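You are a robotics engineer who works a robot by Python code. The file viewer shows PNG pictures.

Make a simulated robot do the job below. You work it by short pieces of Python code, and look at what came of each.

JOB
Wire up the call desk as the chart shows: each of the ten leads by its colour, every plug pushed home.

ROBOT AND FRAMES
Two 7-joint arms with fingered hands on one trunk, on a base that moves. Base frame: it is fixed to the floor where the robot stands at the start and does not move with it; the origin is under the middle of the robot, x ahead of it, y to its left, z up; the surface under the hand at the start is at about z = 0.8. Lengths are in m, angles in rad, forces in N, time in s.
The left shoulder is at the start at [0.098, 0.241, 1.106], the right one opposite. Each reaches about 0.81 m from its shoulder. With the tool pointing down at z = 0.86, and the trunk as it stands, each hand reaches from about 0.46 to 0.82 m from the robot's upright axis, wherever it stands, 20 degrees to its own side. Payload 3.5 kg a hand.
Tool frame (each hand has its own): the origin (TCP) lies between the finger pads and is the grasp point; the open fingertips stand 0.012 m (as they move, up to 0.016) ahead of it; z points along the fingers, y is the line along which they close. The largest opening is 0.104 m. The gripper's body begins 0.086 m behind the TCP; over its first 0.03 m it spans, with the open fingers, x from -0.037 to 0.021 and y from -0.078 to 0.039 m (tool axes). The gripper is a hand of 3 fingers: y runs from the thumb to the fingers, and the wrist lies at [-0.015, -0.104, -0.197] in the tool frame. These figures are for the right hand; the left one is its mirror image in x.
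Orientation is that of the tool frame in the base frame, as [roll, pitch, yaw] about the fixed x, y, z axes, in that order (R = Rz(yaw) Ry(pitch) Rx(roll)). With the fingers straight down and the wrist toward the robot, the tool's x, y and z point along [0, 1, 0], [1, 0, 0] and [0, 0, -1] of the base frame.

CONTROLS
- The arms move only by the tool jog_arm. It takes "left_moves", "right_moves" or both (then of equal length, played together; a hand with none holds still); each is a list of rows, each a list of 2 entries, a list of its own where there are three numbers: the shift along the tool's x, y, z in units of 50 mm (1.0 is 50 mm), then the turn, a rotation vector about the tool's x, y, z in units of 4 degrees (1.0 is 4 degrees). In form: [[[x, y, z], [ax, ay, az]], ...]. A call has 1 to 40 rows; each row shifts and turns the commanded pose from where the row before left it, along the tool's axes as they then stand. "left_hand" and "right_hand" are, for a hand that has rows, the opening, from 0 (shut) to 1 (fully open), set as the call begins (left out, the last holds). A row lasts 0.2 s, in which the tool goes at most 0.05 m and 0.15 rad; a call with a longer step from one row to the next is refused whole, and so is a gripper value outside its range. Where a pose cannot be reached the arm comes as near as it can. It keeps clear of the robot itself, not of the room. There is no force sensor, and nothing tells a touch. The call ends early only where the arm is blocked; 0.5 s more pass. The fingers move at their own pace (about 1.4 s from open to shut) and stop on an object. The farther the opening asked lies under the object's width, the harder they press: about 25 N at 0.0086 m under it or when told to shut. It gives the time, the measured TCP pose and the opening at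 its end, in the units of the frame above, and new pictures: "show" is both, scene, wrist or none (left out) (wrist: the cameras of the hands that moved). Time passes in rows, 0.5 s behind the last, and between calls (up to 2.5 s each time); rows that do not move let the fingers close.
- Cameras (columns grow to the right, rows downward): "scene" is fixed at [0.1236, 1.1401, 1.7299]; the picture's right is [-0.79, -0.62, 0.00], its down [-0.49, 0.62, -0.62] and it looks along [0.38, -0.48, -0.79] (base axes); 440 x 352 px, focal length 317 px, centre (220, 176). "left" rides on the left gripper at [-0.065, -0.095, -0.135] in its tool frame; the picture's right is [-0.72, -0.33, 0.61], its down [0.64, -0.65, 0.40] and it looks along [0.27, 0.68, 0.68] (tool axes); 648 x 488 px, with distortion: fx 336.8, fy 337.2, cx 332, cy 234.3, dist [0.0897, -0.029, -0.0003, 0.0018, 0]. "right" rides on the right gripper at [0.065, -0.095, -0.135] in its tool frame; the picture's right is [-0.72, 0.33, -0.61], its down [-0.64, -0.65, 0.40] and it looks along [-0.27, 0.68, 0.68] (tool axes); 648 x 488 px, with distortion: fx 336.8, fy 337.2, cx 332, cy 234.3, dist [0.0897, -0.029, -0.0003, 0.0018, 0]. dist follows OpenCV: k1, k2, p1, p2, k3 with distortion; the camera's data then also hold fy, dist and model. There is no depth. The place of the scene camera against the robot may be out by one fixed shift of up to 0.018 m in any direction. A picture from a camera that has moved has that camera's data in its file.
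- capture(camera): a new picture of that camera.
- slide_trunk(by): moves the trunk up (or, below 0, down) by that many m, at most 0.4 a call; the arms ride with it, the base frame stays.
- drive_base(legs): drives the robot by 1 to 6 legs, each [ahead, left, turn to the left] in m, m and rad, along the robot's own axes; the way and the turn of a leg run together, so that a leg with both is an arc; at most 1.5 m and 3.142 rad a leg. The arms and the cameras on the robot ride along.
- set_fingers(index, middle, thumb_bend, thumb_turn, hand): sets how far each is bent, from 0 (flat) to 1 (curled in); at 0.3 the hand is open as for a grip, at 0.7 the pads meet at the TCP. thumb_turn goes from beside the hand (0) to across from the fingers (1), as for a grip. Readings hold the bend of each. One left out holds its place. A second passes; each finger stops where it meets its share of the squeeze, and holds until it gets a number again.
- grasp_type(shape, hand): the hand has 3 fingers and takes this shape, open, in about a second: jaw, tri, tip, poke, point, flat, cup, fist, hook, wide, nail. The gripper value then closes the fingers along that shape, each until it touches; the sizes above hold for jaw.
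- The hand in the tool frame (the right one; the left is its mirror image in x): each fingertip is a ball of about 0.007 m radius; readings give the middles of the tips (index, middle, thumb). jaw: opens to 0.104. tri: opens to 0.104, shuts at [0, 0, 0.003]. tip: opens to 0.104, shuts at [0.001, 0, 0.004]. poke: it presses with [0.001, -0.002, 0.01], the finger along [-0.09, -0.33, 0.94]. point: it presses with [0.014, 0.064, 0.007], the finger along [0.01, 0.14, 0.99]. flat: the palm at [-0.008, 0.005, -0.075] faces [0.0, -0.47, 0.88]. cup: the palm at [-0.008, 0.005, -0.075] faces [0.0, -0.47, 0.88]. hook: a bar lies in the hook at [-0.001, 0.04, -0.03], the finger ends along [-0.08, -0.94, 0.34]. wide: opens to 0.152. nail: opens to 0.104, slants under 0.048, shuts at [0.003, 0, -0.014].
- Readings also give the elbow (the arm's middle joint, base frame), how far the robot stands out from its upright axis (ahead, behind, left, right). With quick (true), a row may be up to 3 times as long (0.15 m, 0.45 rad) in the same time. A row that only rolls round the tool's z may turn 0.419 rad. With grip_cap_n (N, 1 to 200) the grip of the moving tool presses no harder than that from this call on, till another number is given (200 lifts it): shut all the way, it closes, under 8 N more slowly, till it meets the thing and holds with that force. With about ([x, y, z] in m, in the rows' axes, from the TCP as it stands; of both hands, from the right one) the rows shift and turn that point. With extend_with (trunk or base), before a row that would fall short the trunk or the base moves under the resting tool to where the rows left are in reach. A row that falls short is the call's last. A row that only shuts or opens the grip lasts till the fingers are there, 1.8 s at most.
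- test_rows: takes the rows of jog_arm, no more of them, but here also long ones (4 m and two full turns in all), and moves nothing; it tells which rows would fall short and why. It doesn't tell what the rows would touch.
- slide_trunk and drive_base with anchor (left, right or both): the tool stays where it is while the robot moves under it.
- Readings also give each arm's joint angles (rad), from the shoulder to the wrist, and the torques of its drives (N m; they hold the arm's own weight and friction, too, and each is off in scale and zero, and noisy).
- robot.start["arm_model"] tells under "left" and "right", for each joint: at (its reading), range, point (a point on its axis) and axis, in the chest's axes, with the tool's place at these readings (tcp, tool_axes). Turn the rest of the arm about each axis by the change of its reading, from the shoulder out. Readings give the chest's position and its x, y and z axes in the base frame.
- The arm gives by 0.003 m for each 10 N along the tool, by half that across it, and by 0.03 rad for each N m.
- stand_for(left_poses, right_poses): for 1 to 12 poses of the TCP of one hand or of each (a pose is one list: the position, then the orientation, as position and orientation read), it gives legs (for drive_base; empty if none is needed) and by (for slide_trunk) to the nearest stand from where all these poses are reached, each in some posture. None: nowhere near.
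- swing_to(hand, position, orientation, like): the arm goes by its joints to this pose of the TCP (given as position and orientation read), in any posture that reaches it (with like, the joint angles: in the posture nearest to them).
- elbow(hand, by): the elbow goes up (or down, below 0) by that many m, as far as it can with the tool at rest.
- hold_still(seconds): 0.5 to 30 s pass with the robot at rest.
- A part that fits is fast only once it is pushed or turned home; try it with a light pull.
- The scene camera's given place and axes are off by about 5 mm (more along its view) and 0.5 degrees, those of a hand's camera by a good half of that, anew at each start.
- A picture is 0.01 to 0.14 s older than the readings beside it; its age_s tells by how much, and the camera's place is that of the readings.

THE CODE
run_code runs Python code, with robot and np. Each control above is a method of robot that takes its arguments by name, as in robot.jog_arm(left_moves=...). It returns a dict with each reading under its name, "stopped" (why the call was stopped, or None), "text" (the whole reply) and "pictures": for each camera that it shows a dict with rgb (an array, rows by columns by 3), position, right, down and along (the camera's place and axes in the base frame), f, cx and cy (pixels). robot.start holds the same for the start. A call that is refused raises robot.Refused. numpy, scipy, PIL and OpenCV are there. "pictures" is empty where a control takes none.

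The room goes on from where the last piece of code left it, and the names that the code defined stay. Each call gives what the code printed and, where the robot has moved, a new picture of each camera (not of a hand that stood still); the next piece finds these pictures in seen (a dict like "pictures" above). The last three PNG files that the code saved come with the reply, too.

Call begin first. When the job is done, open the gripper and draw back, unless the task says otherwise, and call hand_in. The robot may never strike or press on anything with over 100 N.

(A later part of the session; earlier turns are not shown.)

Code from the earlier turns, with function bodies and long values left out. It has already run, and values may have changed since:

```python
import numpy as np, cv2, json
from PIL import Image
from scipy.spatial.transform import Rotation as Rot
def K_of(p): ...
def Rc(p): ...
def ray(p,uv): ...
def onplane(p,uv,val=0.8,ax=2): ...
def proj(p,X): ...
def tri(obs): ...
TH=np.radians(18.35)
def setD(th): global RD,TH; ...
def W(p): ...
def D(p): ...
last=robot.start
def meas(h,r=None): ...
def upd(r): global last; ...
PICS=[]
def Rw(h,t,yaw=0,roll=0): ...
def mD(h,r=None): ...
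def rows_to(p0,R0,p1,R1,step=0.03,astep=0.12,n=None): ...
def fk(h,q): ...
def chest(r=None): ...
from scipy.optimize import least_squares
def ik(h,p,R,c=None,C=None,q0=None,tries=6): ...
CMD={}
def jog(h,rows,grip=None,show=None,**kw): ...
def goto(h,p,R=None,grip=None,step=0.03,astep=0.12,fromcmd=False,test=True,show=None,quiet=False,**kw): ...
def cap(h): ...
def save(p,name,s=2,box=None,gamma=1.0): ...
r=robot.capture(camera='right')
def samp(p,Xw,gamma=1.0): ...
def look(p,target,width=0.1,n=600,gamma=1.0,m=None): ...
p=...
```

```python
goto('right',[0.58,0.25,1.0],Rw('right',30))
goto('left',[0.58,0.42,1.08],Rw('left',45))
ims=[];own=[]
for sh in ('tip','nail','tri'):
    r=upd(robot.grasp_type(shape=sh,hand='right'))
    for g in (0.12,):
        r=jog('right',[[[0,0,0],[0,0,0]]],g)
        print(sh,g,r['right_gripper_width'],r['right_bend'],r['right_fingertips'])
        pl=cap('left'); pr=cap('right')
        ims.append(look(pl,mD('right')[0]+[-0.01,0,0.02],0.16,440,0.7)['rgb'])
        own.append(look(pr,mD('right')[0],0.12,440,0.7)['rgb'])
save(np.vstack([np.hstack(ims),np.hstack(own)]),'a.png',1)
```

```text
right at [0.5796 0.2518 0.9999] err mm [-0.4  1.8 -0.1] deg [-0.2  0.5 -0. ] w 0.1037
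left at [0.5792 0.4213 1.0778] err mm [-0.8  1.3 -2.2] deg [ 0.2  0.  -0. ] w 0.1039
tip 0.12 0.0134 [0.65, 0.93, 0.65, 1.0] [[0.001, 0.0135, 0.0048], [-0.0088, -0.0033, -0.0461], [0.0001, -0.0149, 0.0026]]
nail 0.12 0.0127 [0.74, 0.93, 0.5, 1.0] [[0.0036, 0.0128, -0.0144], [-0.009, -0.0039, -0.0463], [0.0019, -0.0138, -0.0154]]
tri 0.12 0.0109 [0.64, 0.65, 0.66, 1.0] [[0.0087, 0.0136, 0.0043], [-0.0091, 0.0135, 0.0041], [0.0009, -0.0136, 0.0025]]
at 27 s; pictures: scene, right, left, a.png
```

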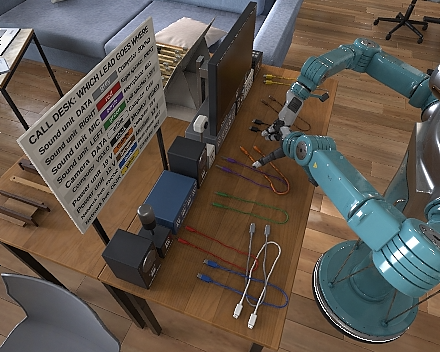

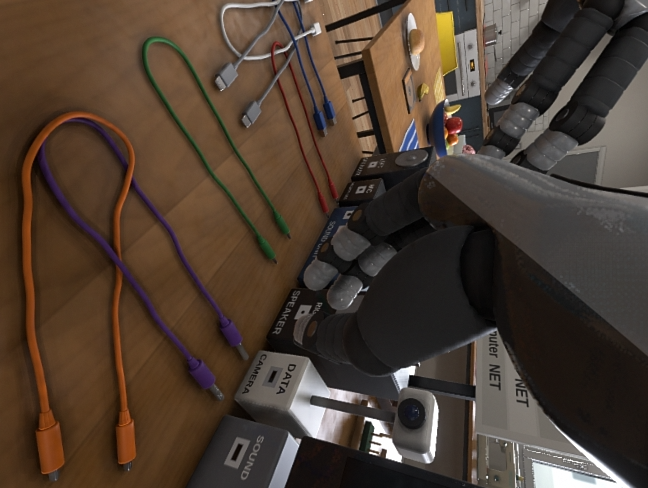

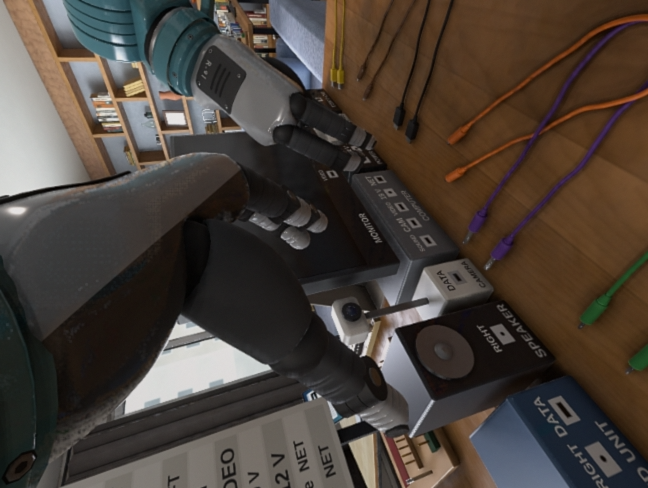

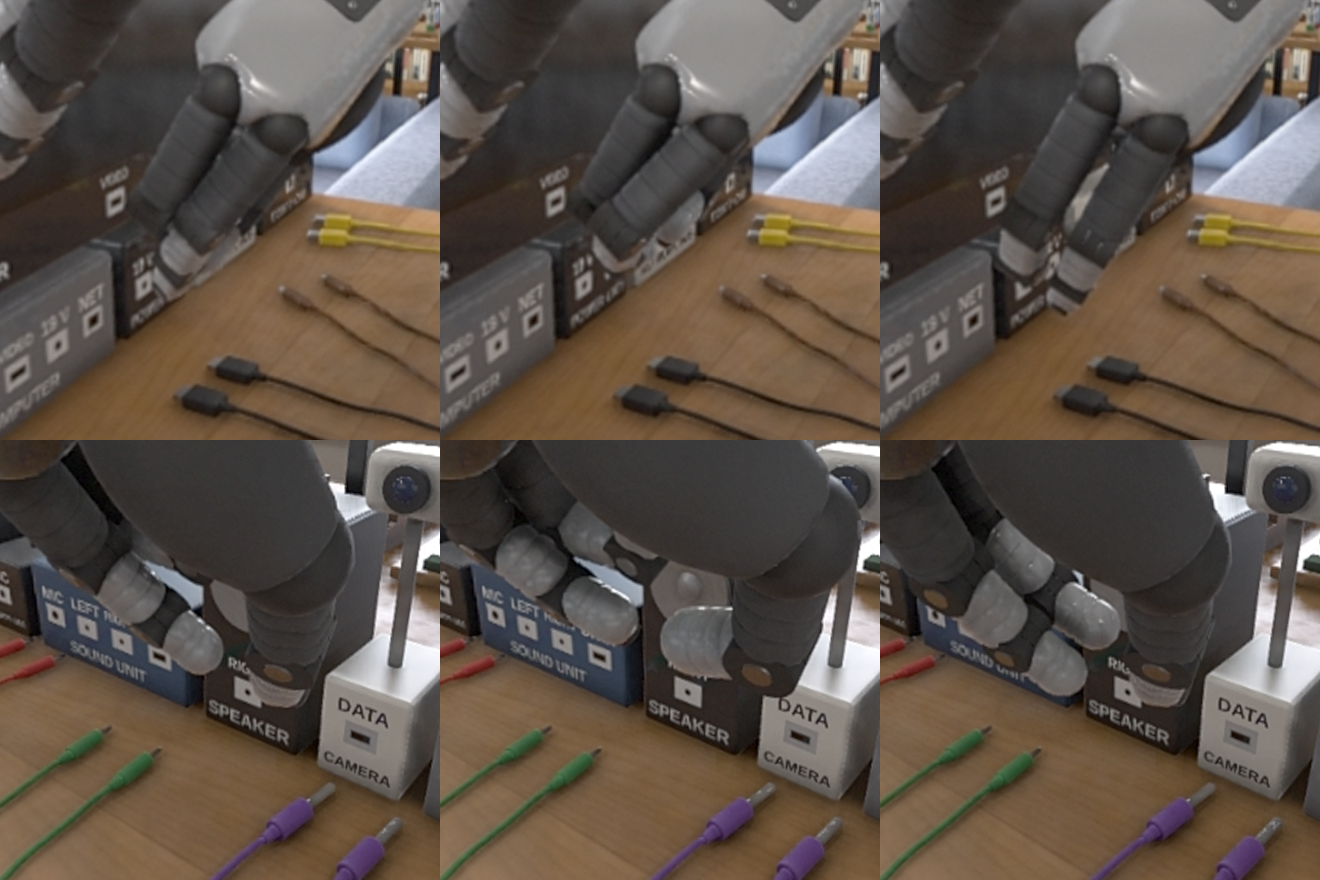

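```python
r=upd(robot.grasp_type(shape='tip',hand='right'))
r=upd(robot.grasp_type(shape='tip',hand='left'))
goto('left',[0.52,0.62,1.08],Rw('left',45),grip=0.3)
goto('right',[0.52,0.15,1.08],Rw('right',0,55),grip=0.3)
pr=cap('right')
v=look(pr,[0.1,0.3,0.8],0.9,900,0.7)
im=v['rgb'].copy()
for u in (0.1,0.2,0.3,0.385):
    a=proj(v,np.array([W([u,0.303,z]) for z in (0.6,0.8,1.0)])).astype(int)
    cv2.polylines(im,[a],False,(255,0,0),1); cv2.circle(im,tuple(a[1]),3,(255,255,0),1)
save(im,'a.png',1)
save(cap('scene'),'b.png',3,(220,100,440,352))
```

```text
left at [0.5204 0.6187 1.0798] err mm [ 0.4 -1.3 -0.2] deg [-0.1  0.  -0.1] w 0.0307
right at [0.5203 0.1495 1.0784] err mm [ 0.3 -0.5 -1.6] deg [ 0.2 -0.3  0. ] w 0.0293
at 34 s; pictures: scene, right, left, a.png, b.png
```

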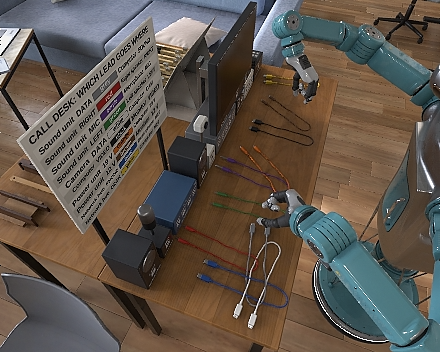

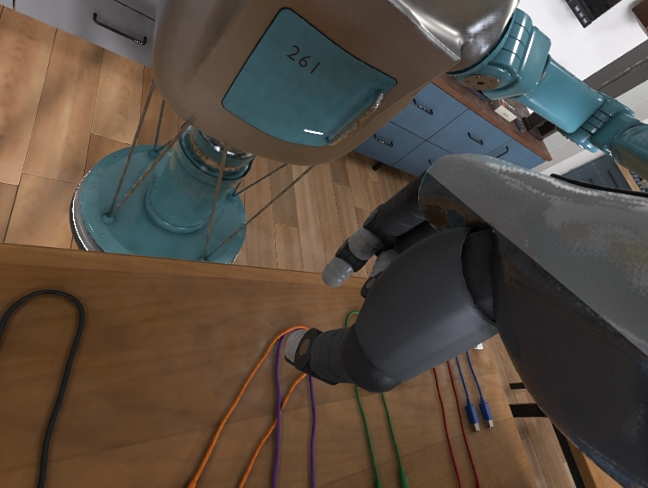

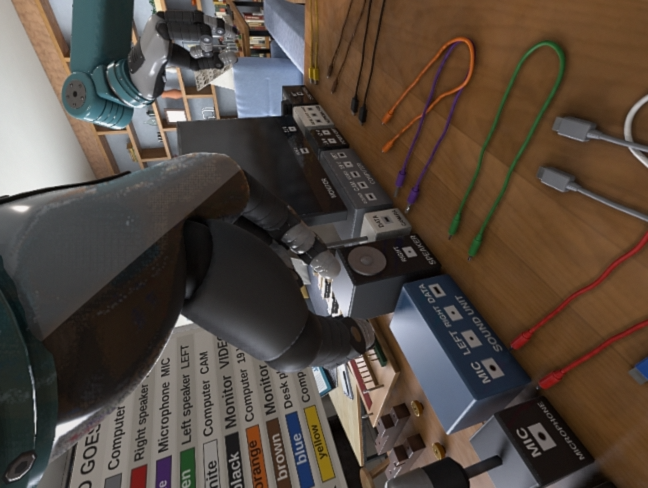

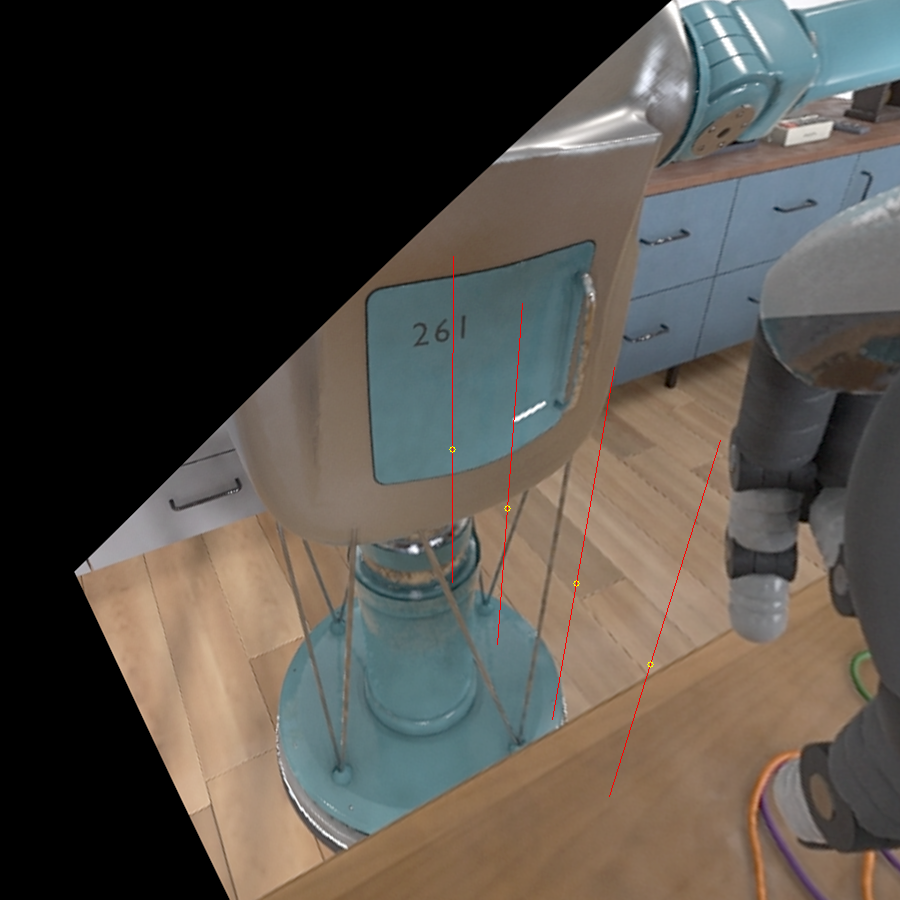

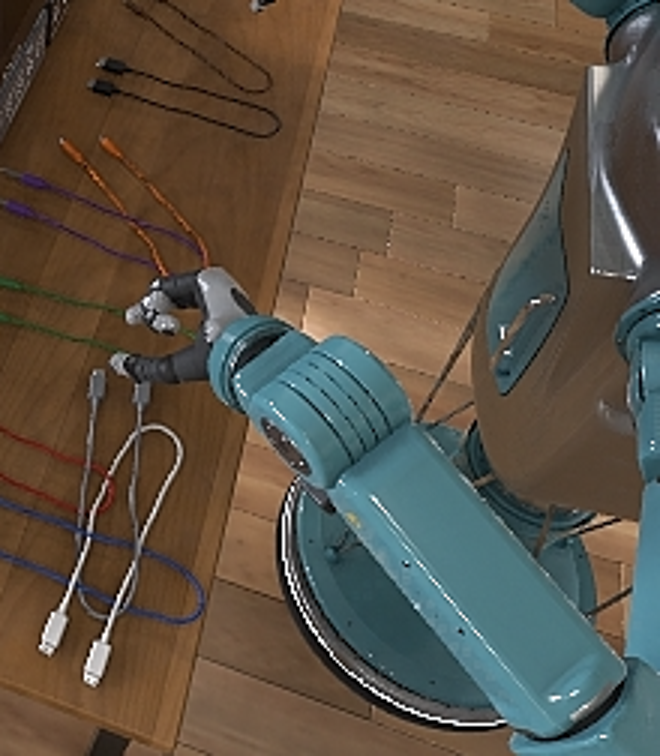

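```python
def base():
    x,y,th=last['robot x, y, heading']; p=D([x,y,0]); return p[0],p[1],th-TH
def drive(u=None,v=None,**kw):
    bu,bv,bt=base(); du=0 if u is None else u-bu; dv=0 if v is None else v-bv
    c,s=np.cos(bt),np.sin(bt)
    r=upd(robot.drive_base(legs=[[float(c*du+s*dv),float(-s*du+c*dv),float(-bt)]],**kw)); CMD.clear()
    print('base',np.round(base(),4)); return r
goto('right',[0.50,0.15,1.08],Rw('right',40))
drive(0.125,0.5)
goto('left',[0.60,0.90,1.10],Rw('left',45))
SUR=[]
for v,z,yaw in ((0.72,0.95,-15),(0.6,0.93,-25),(0.48,0.95,-10),(0.38,0.93,-25),(0.26,0.95,-10)):
    goto('right',[0.70,v,z],Rw('right',42,yaw)); SUR.append(cap('right'))
def rect(p,v0,v1,z0=0.79,z1=0.95,u=0.783,res=0.0005,gamma=1.0):
    vs,zs=np.meshgrid(np.arange(v1,v0,-res),np.arange(z1,z0,-res))
    X=np.stack([np.full_like(vs,u),vs,zs],-1)@RD.T
    return samp(p,X,gamma)
save(np.vstack([rect(p,0.15,0.85,z1=0.89,gamma=0.7) for p in SUR]),'a.png',1)
```

```text
right at [0.5001 0.1503 1.0808] err mm [0.1 0.3 0.8] deg [-0.   0.3  0.2] w 0.0293
base [ 0.1217  0.4965 -0.0023]
left at [0.6002 0.9007 1.0998] err mm [ 0.2  0.7 -0.2] deg [-0.1 -0.2 -0.3] w 0.0301
right at [0.7009 0.72   0.95  ] err mm [ 0.9 -0.   0. ] deg [ 0.1 -0.3  0.1] w 0.0293
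right at [0.6983 0.5985 0.9316] err mm [-1.7 -1.5  1.6] deg [ 0.1 -0.2  0.1] w 0.0293
right at [0.6985 0.4814 0.951 ] err mm [-1.5  1.4  1. ] deg [-0.2  0.   0.1] w 0.0293
right at [0.7    0.3797 0.929 ] err mm [ 0.  -0.3 -1. ] deg [0.1 0.1 0. ] w 0.0293
right at [0.6992 0.2602 0.9492] err mm [-0.8  0.2 -0.8] deg [-0.2  0.3 -0.3] w 0.0293
at 50 s; pictures: scene, right, left, a.png
```

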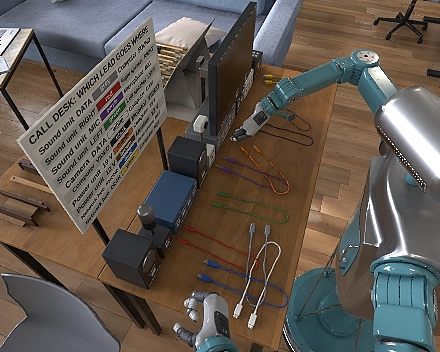

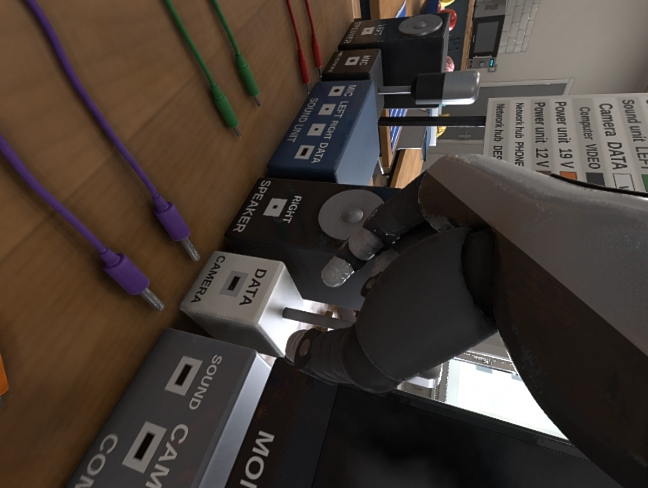

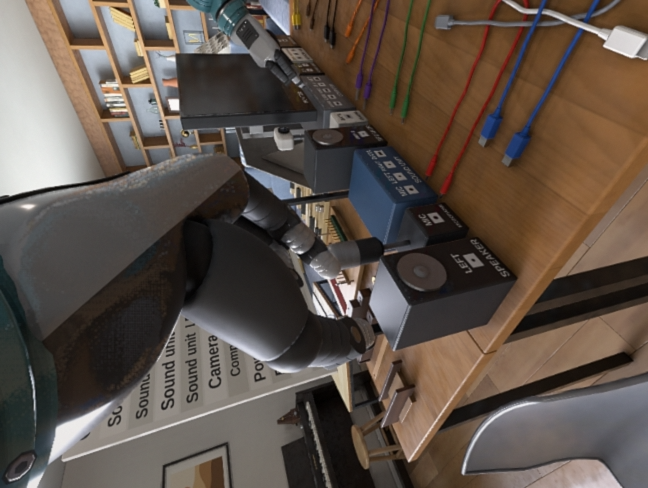

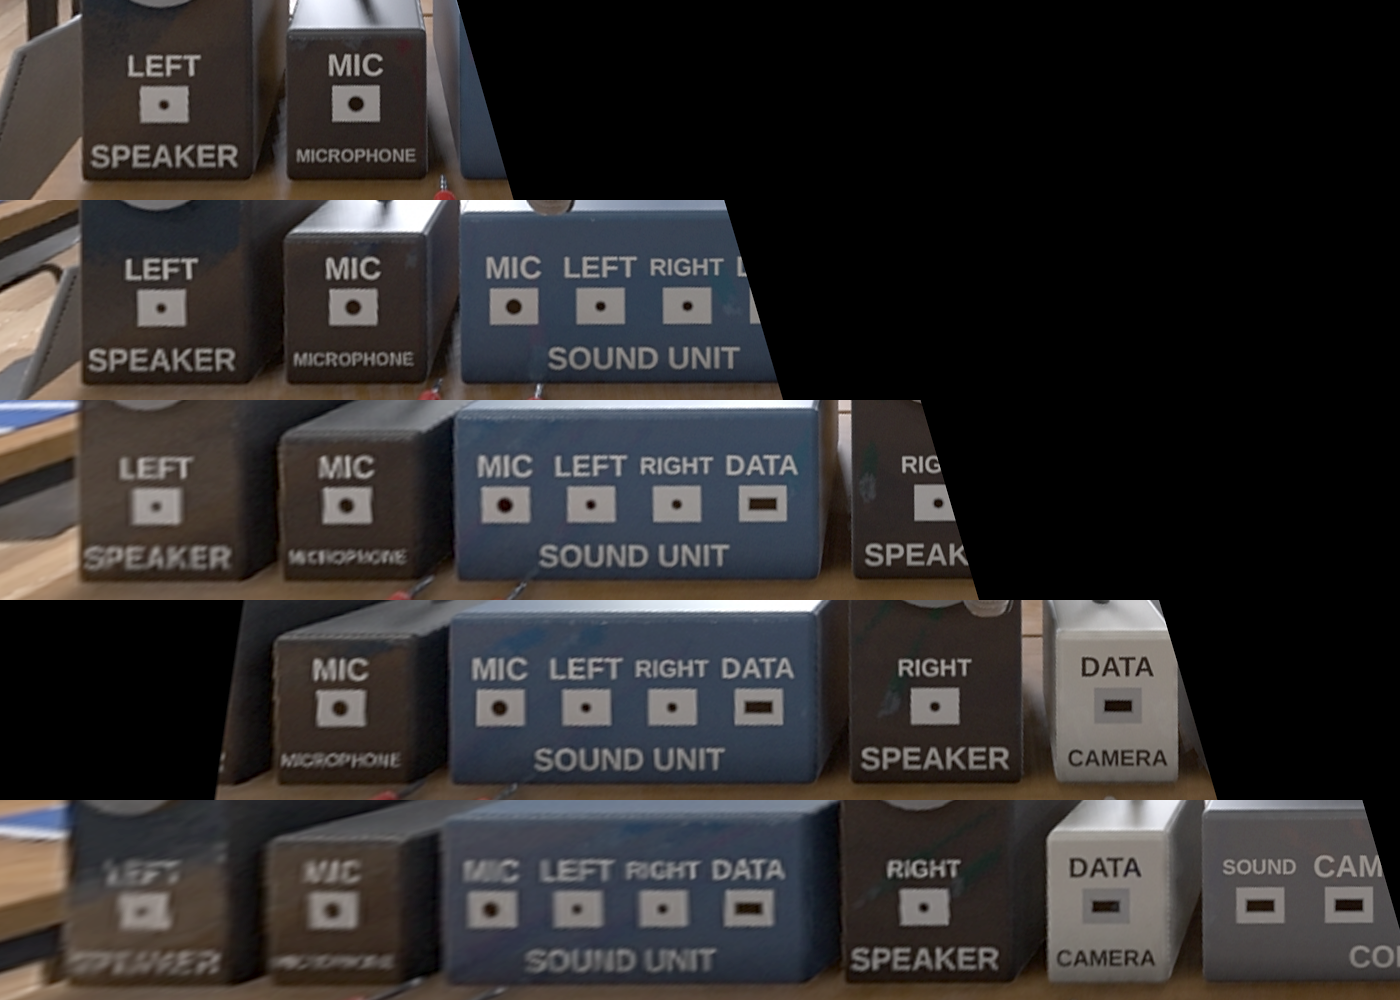

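```python
goto('right',[0.62,0.12,1.05],Rw('right',42,0))
goto('left',[0.64,0.76,1.02],Rw('left',42,0))
SUR.append(cap('left'))
for v,z,yaw,t in ((0.72,0.95,20,42),(0.6,0.93,10,50),(0.5,0.96,25,35),(0.40,0.93,10,45)):
    goto('left',[0.70,v,z],Rw('left',t,yaw)); SUR.append(cap('left'))
goto('left',[0.62,0.65,1.05],Rw('left',42,0))
goto('right',[0.62,0.25,1.05],Rw('right',42,0))
drive(0.125,0.1)
for v,z,yaw,t in ((0.28,0.95,20,42),(0.16,0.95,10,50),(0.05,1.0,25,40),(-0.05,0.98,5,45)):
    goto('right',[0.62,-0.33,1.05],Rw('right',42,0)) if v==0.16 else None
    goto('left',[0.69,v,z],Rw('left',t,yaw)); SUR.append(cap('left'))
goto('left',[0.60,0.45,1.05],Rw('left',42,0))
for v,z,yaw,t in ((-0.3,0.95,-20,42),(-0.18,0.99,-10,50),(-0.05,1.0,-25,40),(0.05,0.97,-10,45),(0.16,0.95,-25,42)):
    goto('right',[0.69,v,z],Rw('right',t,yaw)); SUR.append(cap('right'))
goto('right',[0.62,-0.15,1.05],Rw('right',42,0)); SUR.append(cap('right'))
save(np.vstack([rect(p,-0.4,0.3,z1=0.94,gamma=0.7) for p in SUR[10:14]]),'a.png',1)
save(np.vstack([rect(p,-0.4,0.3,z1=0.94,gamma=0.7) for p in SUR[14:18]]),'b.png',1)
```

```text
right at [0.6203 0.1203 1.0522] err mm [0.3 0.3 2.2] deg [-0.1 -0.5  0.1] w 0.0293
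left at [0.6389 0.7622 1.0203] err mm [-1.1  2.2  0.3] deg [0.2 0.2 0.2] w 0.0301
left at [0.6996 0.7199 0.9511] err mm [-0.4 -0.1  1.1] deg [-0.1  0.2 -0.2] w 0.0301
left at [0.7016 0.5986 0.9289] err mm [ 1.6 -1.4 -1.1] deg [ 0.1 -0.4  0.3] w 0.0301
Traceback (most recent call last):
  File "code12", line 6, in <module>
    goto('left',[0.70,v,z],Rw('left',t,yaw)); SUR.append(cap('left'))
    ~~~~^^^^^^^^^^^^^^^^^^^^^^^^^^^^^^^^^^^^
  File "code6", line 8, in goto
    if 'every row is in reach' not in t['text']: raise RuntimeError('TEST: '+t['text'][:600])
                                                 ^^^^^^^^^^^^^^^^^^^^^^^^^^^^^^^^^^^^^^^^^^^^
RuntimeError: TEST: left hand would fall short: row 3, 4 (row 3: joint 1, 2 at its end (1 is at the shoulder); short by 0.025 m and 0.087 rad; another posture of the arm reaches the last pose; with extend_with the robot looks for a place from which the rows are in reach)
left fingertips at the last pose, as now bent (base frame): [[0.524, 0.68, 0.957], [0.49, 0.685, 1.004], [0.492, 0.714, 0.958]]
at 56 s; pictures: scene, right, left
```

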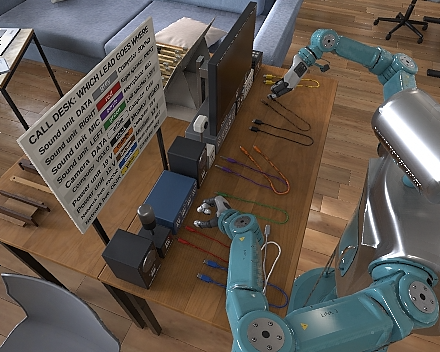

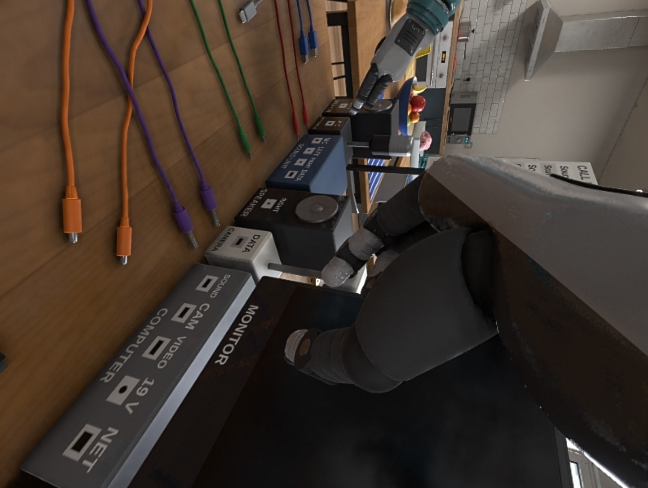

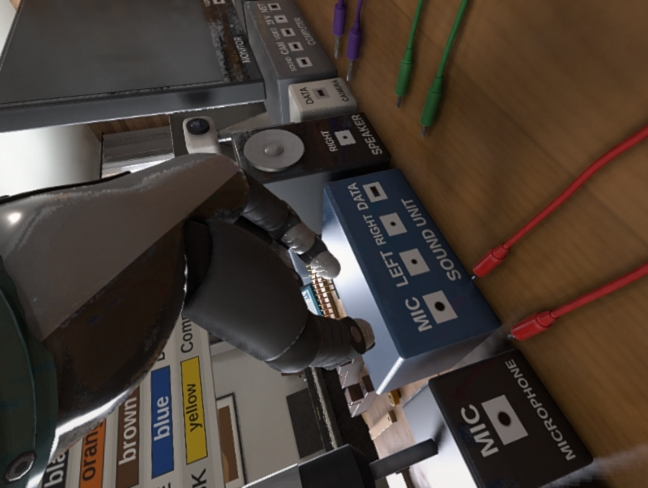

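```python
goto('left',[0.60,0.78,1.15],Rw('left',42,0))
print(last['left_joint angles'],last['right_joint angles'],last['left_elbow'])
qr=np.array(last['right_joint angles'])
pR,RR,_=fk('right',qr); print(pR,RR)
import itertools
for s in itertools.product((1,-1),repeat=4):
    q=qr*np.array([1,1,s[0],1,s[1],s[2],s[3]]); pL,RL,_=fk('left',q)
    e=np.linalg.norm(pL-pR*[1,-1,1])
    if e<0.05: print(s,e)
for q0 in ([1.9,0.65,-1.4,1.86,1.3,-0.9,-0.5],[1.9,0.65,1.4,1.86,-1.3,-0.9,0.5],last['left_joint angles']):
    o=ik('left',np.array([0.60,0.78,1.15]),Rw('left',42,0),q0=np.array(q0),tries=1); print(o, chest()[0]+chest()[1]@fk('left',o[1])[2][3])
```

```text
left at [0.603  0.7799 1.1523] err mm [ 3.  -0.1  2.3] deg [ 0.2  0.3 -0.3] w 0.0301
[0.038, 1.866, 0.719, 1.995, 2.276, -0.99, -1.213] [2.042, 1.585, -1.475, 1.909, 2.143, -1.07, -1.531] [-0.0739, 1.0488, 1.2047]
[ 0.4234 -0.3765  0.0341] [[-0.5748 -0.0013  0.8183]
 [-0.0017  1.      0.0004]
 [-0.8183 -0.0012 -0.5748]]
(1, 1, 1, 1) 1.3332414874869622e-05
(np.float64(0.0011606860263523656), array([ 1.785 ,  1.3026, -0.7997,  2.0058,  1.9572, -1.3158, -0.984 ]), np.float64(8.741363209735178e-06), np.float64(1.4572931302617881e-05)) [0.3197 1.023  1.1232]
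(np.float64(0.9338711348970872), array([ 2.784 , -0.4014,  1.9555,  2.108 , -1.6542, -1.8911,  3.002 ]), np.float64(0.03330275985209451), np.float64(0.09130155383601804)) [0.3854 0.6442 1.3393]
(np.float64(0.0015170543998438745), array([-0.1742,  1.8077,  0.9858,  2.006 ,  2.1878, -1.0511, -1.14  ]), np.float64(3.3560229189493775e-06), np.float64(3.041053043454734e-05)) [0.2706 1.0253 1.1846]
at 59 s; pictures: scene, left
```

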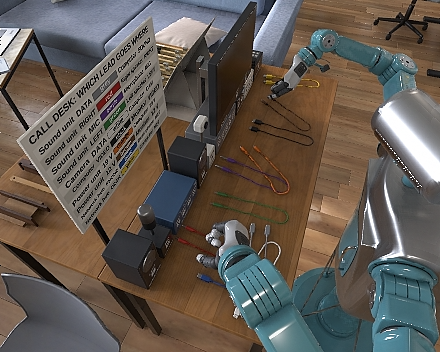

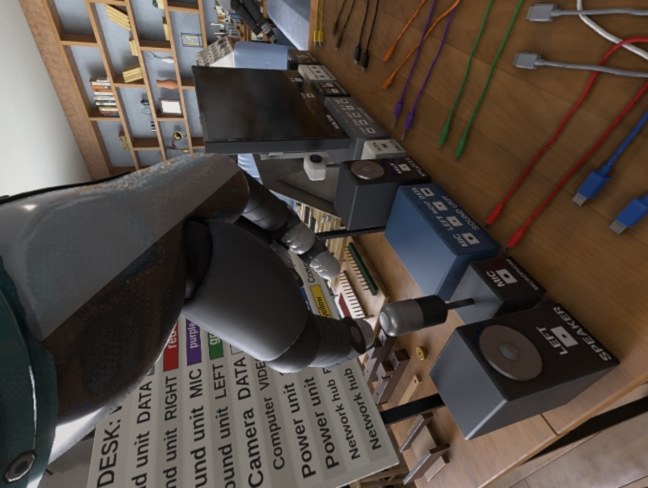

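```python
def swing(h,p,R,like=None):
    a=dict(hand=h,position=list(map(float,W(p))),orientation=list(map(float,Rot.from_matrix(RD@R).as_euler('xyz'))))
    if like is not None: a['like']=list(map(float,like))
    r=upd(robot.swing_to(**a)); CMD[h]=(np.array(p,float),R); print(h,mD(h)[0],r[h+'_joint angles']); return r
goto('right',[0.62,0.22,1.05],Rw('right',42,0))
o=ik('left',np.array([0.62,0.72,1.15]),Rw('left',42,0),q0=np.array([1.9,0.65,-1.4,1.86,1.3,-0.9,-0.5]),tries=1); print(o)
swing('left',[0.62,0.72,1.15],Rw('left',42,0),o[1])
print(last['right_joint angles'])
```

```text
right at [0.6191 0.2192 1.0502] err mm [-0.9 -0.8  0.2] deg [ 0.2  0.3 -0.2] w 0.0293
(np.float64(0.000970566117713075), array([ 1.8862,  1.1327, -0.9259,  2.0247,  1.8211, -1.2703, -0.8128]), np.float64(8.938514186314715e-06), np.float64(1.0163690060431998e-05))
left [0.6198 0.7202 1.1499] [1.817, 1.117, -0.85, 2.028, 1.798, -1.297, -0.806]
[2.035, 1.449, -1.47, 2.135, 1.92, -0.916, -1.138]
at 64 s; pictures: scene, right, left
```

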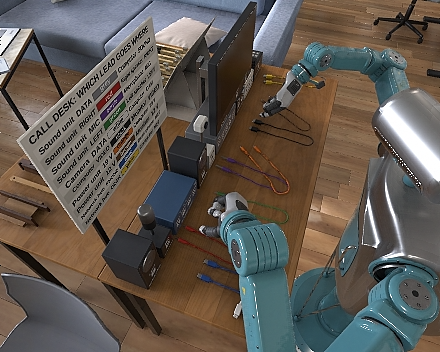

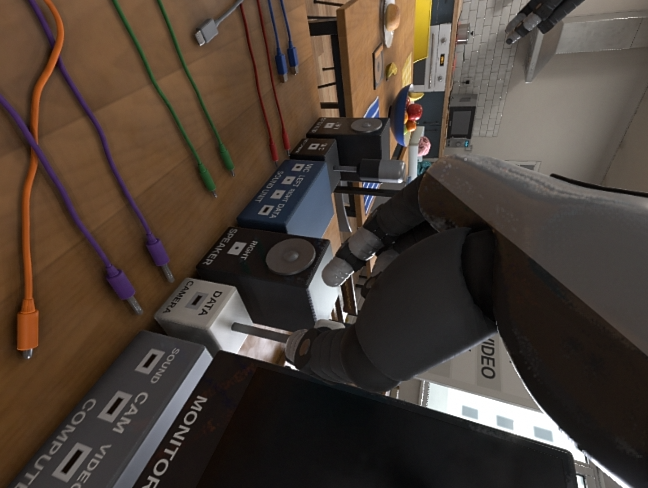

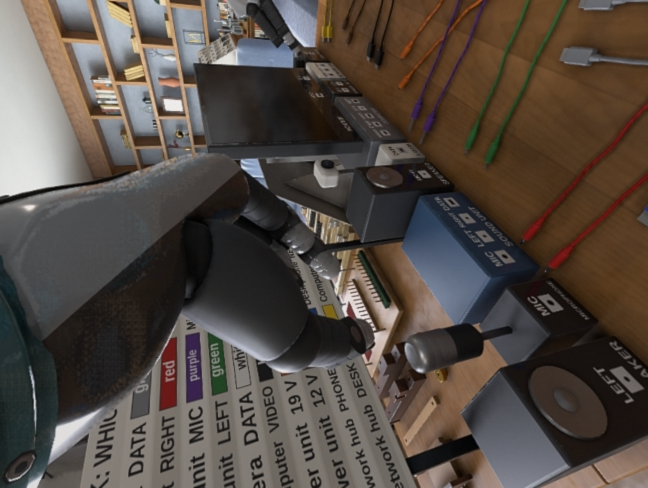

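```python
goto('left',[0.66,0.62,1.05],Rw('left',42,0))
for v,z,yaw,t in ((0.5,0.96,25,35),(0.42,0.94,10,45)):
    goto('left',[0.70,v,z],Rw('left',t,yaw)); SUR.append(cap('left'))
goto('left',[0.64,0.65,1.05],Rw('left',42,0))
goto('right',[0.64,0.25,1.05],Rw('right',42,0))
drive(0.085,0.05)
for v,z,yaw,t in ((0.28,0.95,20,42),(0.16,0.95,10,50),(0.05,1.0,25,40),(-0.03,0.98,5,45)):
    goto('left',[0.69,v,z],Rw('left',t,yaw)); SUR.append(cap('left'))
goto('left',[0.60,0.34,1.05],Rw('left',42,0))
for v,z,yaw,t in ((-0.28,0.95,-20,42),(-0.18,0.99,-10,50),(-0.05,1.0,-25,40),(0.05,0.97,-10,45),(0.14,0.95,-25,42)):
    goto('right',[0.69,v,z],Rw('right',t,yaw)); SUR.append(cap('right'))
goto('right',[0.62,-0.2,1.05],Rw('right',42,0)); SUR.append(cap('right'))
save(np.vstack([rect(p,-0.4,0.3,z1=0.94,gamma=0.7) for p in SUR[10:14]]),'a.png',1)
save(np.vstack([rect(p,-0.4,0.3,z1=0.94,gamma=0.7) for p in SUR[14:18]]),'b.png',1)
print(last['right_joint angles'],last['left_joint angles'])
```

```text
left at [0.6584 0.6216 1.0508] err mm [-1.6  1.6  0.8] deg [ 0.1 -0.2  0. ] w 0.0301
left at [0.7021 0.499  0.958 ] err mm [ 2.1 -1.  -2. ] deg [-0.   0.2 -0. ] w 0.0301
left at [0.6992 0.4199 0.9419] err mm [-0.8 -0.1  1.9] deg [-0.1  0.1  0.3] w 0.0301
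left at [0.641  0.6503 1.0518] err mm [1.  0.3 1.8] deg [ 0.2 -0.1 -0.1] w 0.0301
right at [0.64   0.2499 1.0504] err mm [ 0.  -0.1  0.4] deg [-0.4  0.   0.1] w 0.0293
base [0.0824 0.0497 0.0027]
left at [0.6909 0.2795 0.9503] err mm [ 0.9 -0.5  0.3] deg [ 0.2 -0.1 -0.1] w 0.0301
left at [0.691  0.1589 0.9496] err mm [ 1.  -1.1 -0.4] deg [-0.3  0.3 -0.2] w 0.0301
left at [0.6894 0.051  1.0019] err mm [-0.6  1.   1.9] deg [ 0.1 -0.3  0.1] w 0.0301
left at [ 0.6901 -0.0303  0.9788] err mm [ 0.1 -0.3 -1.2] deg [0.2 0.3 0.1] w 0.0301
left at [0.5985 0.3423 1.0487] err mm [-1.5  2.3 -1.3] deg [-0.1 -0.1  0.2] w 0.0301
right at [ 0.6894 -0.2807  0.9495] err mm [-0.6 -0.7 -0.5] deg [0.1 0.2 0.2] w 0.0293
right at [ 0.6895 -0.1796  0.9907] err mm [-0.5  0.4  0.7] deg [-0.2 -0.2  0.1] w 0.0293
right at [ 0.6917 -0.0492  0.9995] err mm [ 1.7  0.8 -0.5] deg [ 0.  -0.1 -0.4] w 0.0293
right at [0.6888 0.05   0.9703] err mm [-1.2  0.   0.3] deg [ 0.2 -0.3  0.3] w 0.0293
right at [0.6885 0.1393 0.9501] err mm [-1.5 -0.7  0.1] deg [-0.1  0.3 -0.4] w 0.0293
right at [ 0.6217 -0.199   1.0507] err mm [1.7 1.  0.7] deg [ 0.2 -0.3  0.1] w 0.0293
[1.892, 1.29, -1.339, 2.056, 1.806, -0.908, -1.038] [1.525, 1.414, -0.934, 2.059, 1.897, -1.0, -1.192]
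at 95 s; pictures: scene, right, left, a.png, b.png
```

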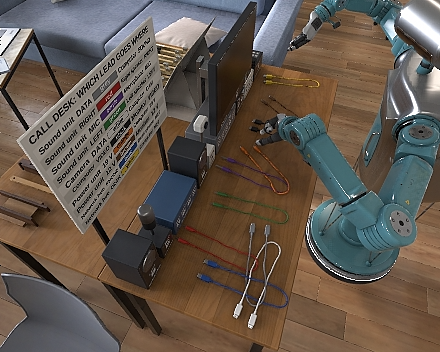

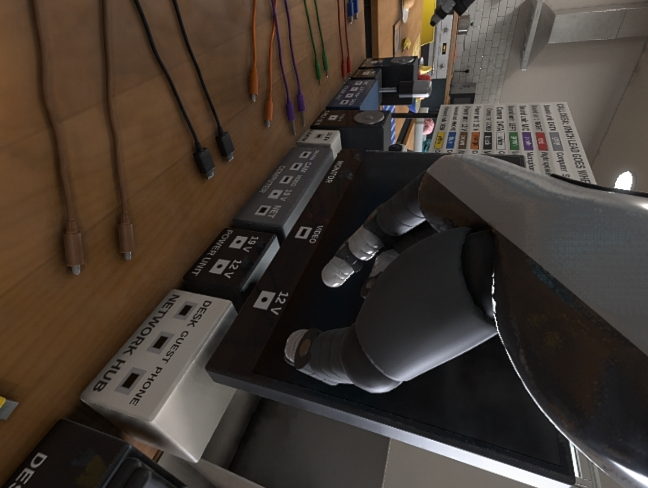

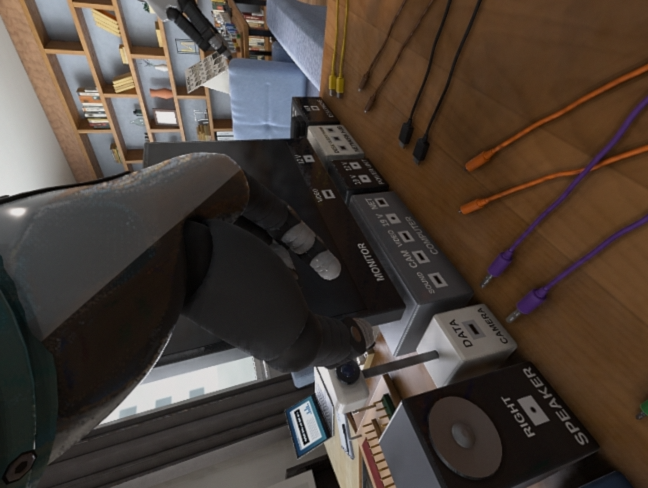

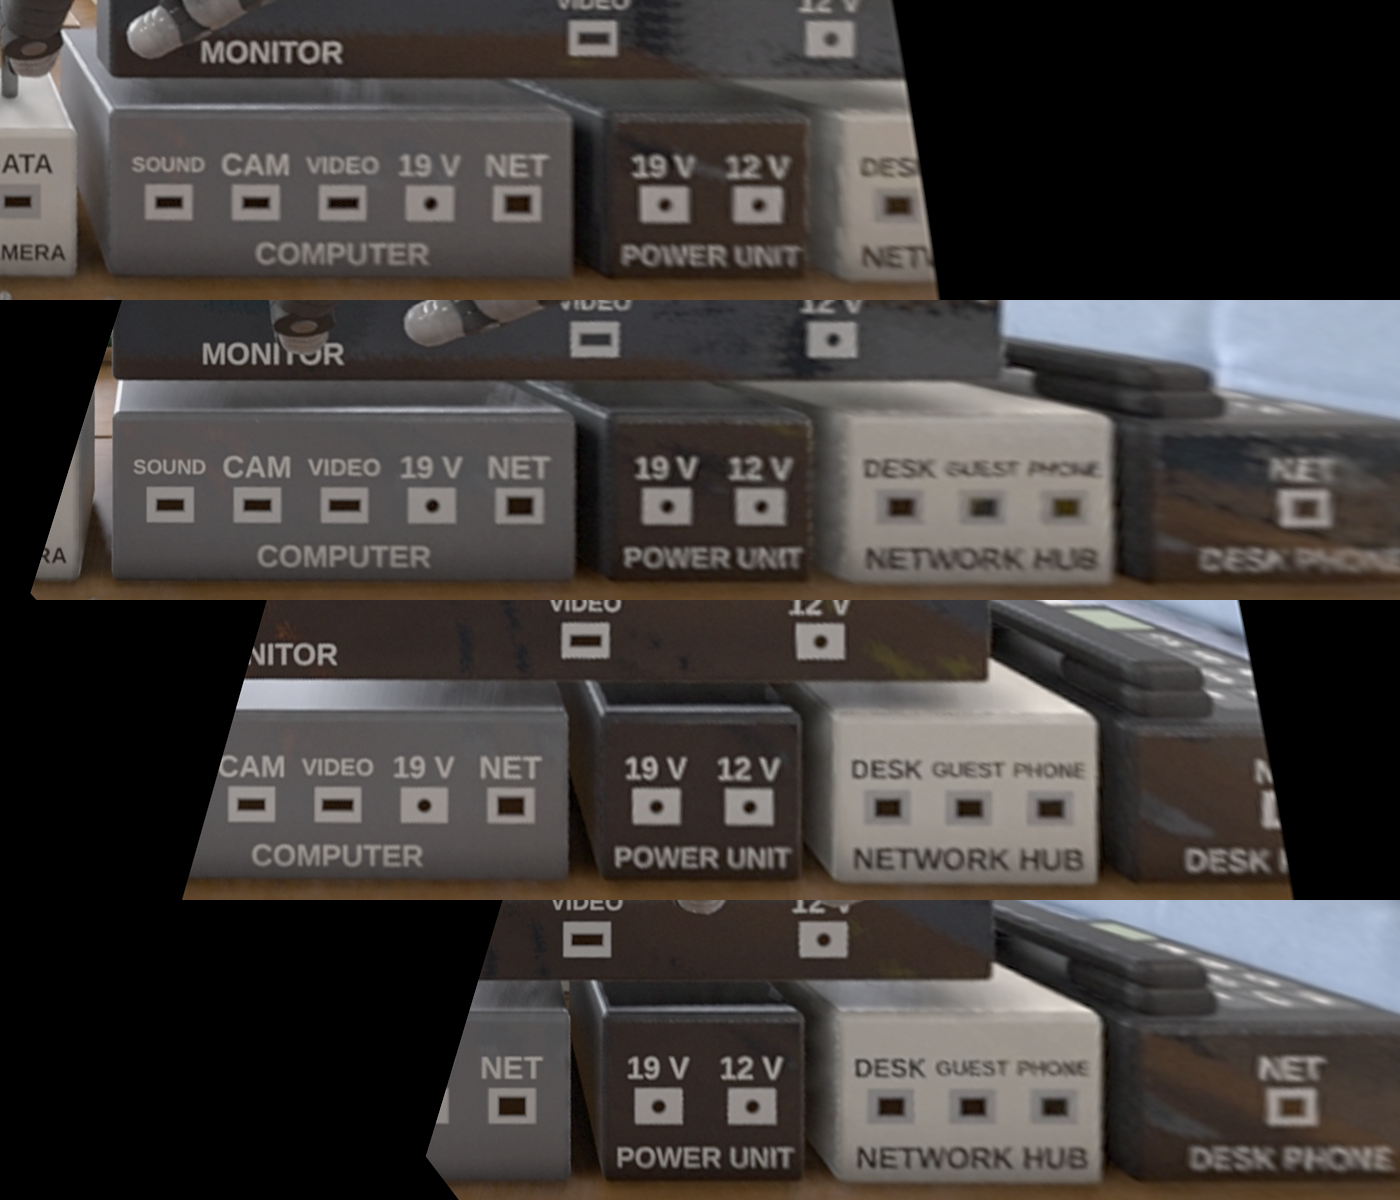

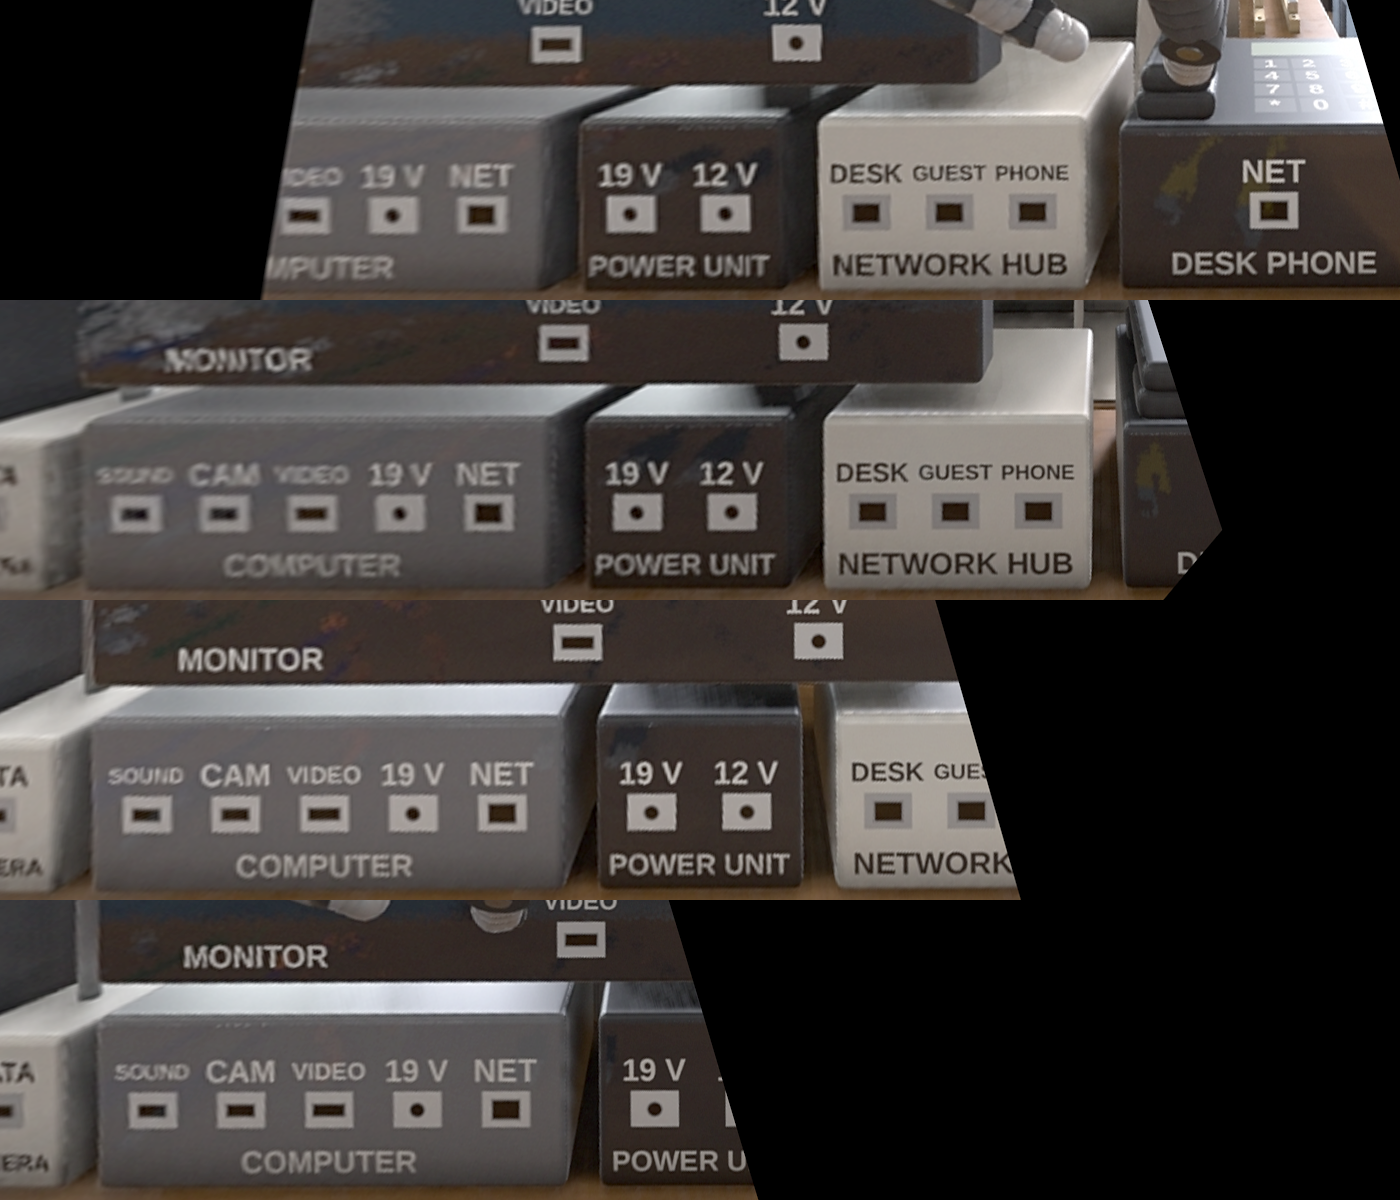

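```python
SOCK={ 'LS':(0.768,.838,'j35'),'MIC':(0.672,.838,'j63'),'S_MIC':(0.594,.838,'j63'),'S_LEFT':(0.551,.838,'j35'),'S_RIGHT':(0.508,.838,'j35'),'S_DATA':(0.465,.838,'usb'),
'RS':(0.381,.838,'j35'),'CAMERA':(0.291,.838,'usb'),'C_SOUND':(0.219,.838,'usb'),'C_CAM':(0.176,.838,'usb'),'C_VIDEO':(0.132,.838,'hdmi'),'C_19':(0.089,.838,'dc'),'C_NET':(0.046,.838,'rj'),
'P_19':(-0.026,.838,'dc'),'P_12':(-0.073,.838,'dc'),'H_DESK':(-0.143,.838,'rj'),'H_GUEST':(-0.184,.838,'rj'),'H_PHONE':(-0.225,.838,'rj'),'PH_NET':(-0.342,.838,'rj'),'M_VIDEO':(0.010,.92,'hdmi'),'M_12':(-0.110,.92,'dc')}
SP={k:np.array([0.778,v[0],v[1]]) for k,v in SOCK.items()}
HOLE=dict(j35=(4.8,),j63=(7.6,),dc=(6.7,),usb=(13.2,5.7),hdmi=(15.2,5.7),rj=(13,9.2))
WHITE=('CAMERA','H_DESK','H_GUEST','H_PHONE')
RES=0.00025
def templ(k,blur=2.0):
    n=8; xs,ys=np.meshgrid((np.arange(121*n)-(121*n-1)/2)*RES*1000/n,(np.arange(93*n)-(93*n-1)/2)*RES*1000/n)
    T=np.full(xs.shape,1.0 if k in WHITE else 0.3,np.float32)
    T[(abs(xs)<12)&(abs(ys)<9)]=0.78 if k in WHITE else 1
    h=HOLE[SOCK[k][2]]
    T[(xs**2+ys**2<h[0]**2/4) if len(h)==1 else ((abs(xs)<h[0]/2)&(abs(ys)<h[1]/2))]=0.15
    return cv2.GaussianBlur(cv2.resize(T,(121,93),interpolation=cv2.INTER_AREA),(0,0),blur)
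TM={k:templ(k) for k in SOCK}
def patch(p,c,hw,hh,res=RES):
    vs,zs=np.meshgrid(c[1]-(np.arange(2*hw+1)-hw)*res,c[2]-(np.arange(2*hh+1)-hh)*res)
    return samp(p,np.stack([np.full_like(vs,c[0]),vs,zs],-1)@RD.T)
def peak(M):
    j,i=np.unravel_index(M.argmax(),M.shape)
    if i in (0,M.shape[1]-1) or j in (0,M.shape[0]-1): return None
    dx=0.5*(M[j,i-1]-M[j,i+1])/(M[j,i-1]-2*M[j,i]+M[j,i+1]); dy=0.5*(M[j-1,i]-M[j+1,i])/(M[j-1,i]-2*M[j,i]+M[j+1,i])
    return i+dx,j+dy,M[j,i]
def detect(p,k,rng=0.01,maxd=0.5):
    c=SP[k]; Xw=W(c); d=Xw-p['position']
    if d@p['along']<0.05 or np.linalg.norm(d)>maxd or D(d)[0]/np.linalg.norm(d)<0.38: return None
    uv=proj(p,Xw)
    if not(25<uv[0]<623 and 25<uv[1]<463) or (d@p['along'])/np.linalg.norm(d)<0.6: return None
    m=int(rng/RES); g=patch(p,c,60+m,46+m).astype(np.float32).mean(2)
    pk=peak(cv2.matchTemplate(g,TM[k],cv2.TM_CCOEFF_NORMED))
    if pk is None: return None
    X=c+np.array([0,-(pk[0]-m)*RES,-(pk[1]-m)*RES])
    return proj(p,W(X)),pk[2],X-c
CAL={'left':np.zeros(6),'right':np.zeros(6)}
def adj(p,d):
    R=Rc(p); R2=R@Rot.from_rotvec(d[3:]).as_matrix(); q=dict(p)
    q['position']=p['position']+R@d[:3]; q['right'],q['down'],q['along']=R2.T
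    return q
def cal(p): return adj(p,CAL[p['h']])
def gather(pics,rng):
    O=[]
    for i,p in enumerate(pics):
        q=cal(p)
        for k in SOCK:
            d=detect(q,k,rng)
            if d is not None and d[1]>0.85: O.append((i,k,d[0],d[1]))
    return O
def BA(pics,O):
    ks=list(SOCK); n=len(pics)
    by={}
    for i,k,uv,s in O: by.setdefault(i,[]).append((ks.index(k),uv))
    def f(x):
        c={'left':x[:6],'right':x[6:12]}; P=x[12:12+63].reshape(21,3); N=x[75:].reshape(n,6); r=[]
        for i,l in by.items():
            q=adj(pics[i],c[pics[i]['h']]+N[i]); r.append(((np.atleast_2d(proj(q,P[[a for a,_ in l]]@RD.T))-np.array([b for _,b in l]))/0.2).ravel())
        r.append((N/np.array([.0007]*3+[.002]*3)).ravel()); r.append(x[:12]/np.array(([.003]*3+[.005]*3)*2))
        return np.concatenate(r)
    x0=np.r_[CAL['left'],CAL['right'],np.array([SP[k] for k in ks]).ravel(),np.zeros(6*n)]
    o=least_squares(f,x0,loss='soft_l1',f_scale=2,x_scale=0.001,max_nfev=25)
    x=o.x; CAL['left']=x[:6];CAL['right']=x[6:12]
    for j,k in enumerate(ks): SP[k]=x[12+3*j:15+3*j].copy()
    m=2*len(O); cov=np.linalg.inv(o.jac.T@o.jac); sd=np.sqrt(np.diag(cov))
    print('n',len(O),'rms px',0.2*np.sqrt(np.mean(o.fun[:m]**2)),'noise',x[75:].reshape(n,6).std(0)*1000)
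    print('cal',x[:12]*1000,'\nsd',sd[:12]*1000)
    return x,sd
import time; t0=time.time()
O=gather(PICS,0.012); x,sd=BA(PICS,O)
O=gather(PICS,0.004); x,sd=BA(PICS,O)
for j,k in enumerate(SOCK): print(k,SP[k],sum(o[1]==k for o in O),(sd[12+3*j:15+3*j]*1000).round(1))
print(time.time()-t0)
```

```text
n 180 rms px 0.024708516239192912 noise [0.3156 0.3499 0.3872 0.8307 0.7752 0.6682]
cal [ 1.0195  2.226  -7.4357  1.1733  1.7927 -0.1586  0.4144 -2.0945  2.3211  0.9937  0.9607  8.0144] 
sd [1.5937 1.1667 1.1912 1.1507 1.8061 1.3987 1.6901 1.0591 1.0563 1.214  1.9209 1.4141]
n 180 rms px 0.024749325837491162 noise [0.3153 0.3515 0.3882 0.8319 0.7763 0.6664]
cal [ 1.0146  2.2365 -7.441   1.1693  1.8135 -0.1719  0.4195 -2.0958  2.341   1.0073  0.9598  8.0163] 
sd [1.594  1.1671 1.1914 1.1508 1.8063 1.3987 1.6904 1.0593 1.0566 1.2142 1.9209 1.4141]
LS [0.7784 0.7685 0.8414] 6 [1.1 1.1 1.8]
MIC [0.778  0.6749 0.8413] 8 [1.1 1.1 1.8]
S_MIC [0.7775 0.597  0.8413] 8 [1.  1.1 1.7]
S_LEFT [0.7773 0.555  0.8413] 8 [1.  1.1 1.7]
S_RIGHT [0.777  0.5131 0.8413] 11 [1.  1.1 1.7]
S_DATA [0.7768 0.4711 0.8412] 10 [1.  1.1 1.7]
RS [0.7764 0.3857 0.8412] 15 [1.  1.1 1.7]
CAMERA [0.776  0.2972 0.841 ] 15 [1.  1.1 1.7]
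C_SOUND [0.7757 0.2222 0.841 ] 12 [1.  1.1 1.7]
C_CAM [0.7756 0.1791 0.841 ] 10 [1.  1.1 1.7]
C_VIDEO [0.7754 0.1361 0.8409] 8 [1.  1.1 1.7]
C_19 [0.7751 0.0931 0.841 ] 8 [1.  1.1 1.7]
C_NET [0.775  0.0501 0.8409] 9 [1.  1.1 1.7]
P_19 [ 0.7746 -0.022   0.8409] 9 [1.1 1.1 1.7]
P_12 [ 0.7744 -0.068   0.8409] 8 [1.1 1.1 1.7]
H_DESK [ 0.7738 -0.136   0.8408] 7 [1.1 1.1 1.7]
H_GUEST [ 0.7736 -0.176   0.8408] 5 [1.1 1.1 1.7]
H_PHONE [ 0.7735 -0.216   0.8407] 5 [1.2 1.1 1.7]
PH_NET [ 0.7728 -0.3318  0.8409] 2 [1.3 1.2 1.8]
M_VIDEO [0.775  0.013  0.9229] 9 [1.  1.1 1.7]
M_12 [ 0.7744 -0.1031  0.9229] 7 [1.  1.1 1.7]
26.07838535308838
at 95 s; pictures: none, as the robot has not moved
```

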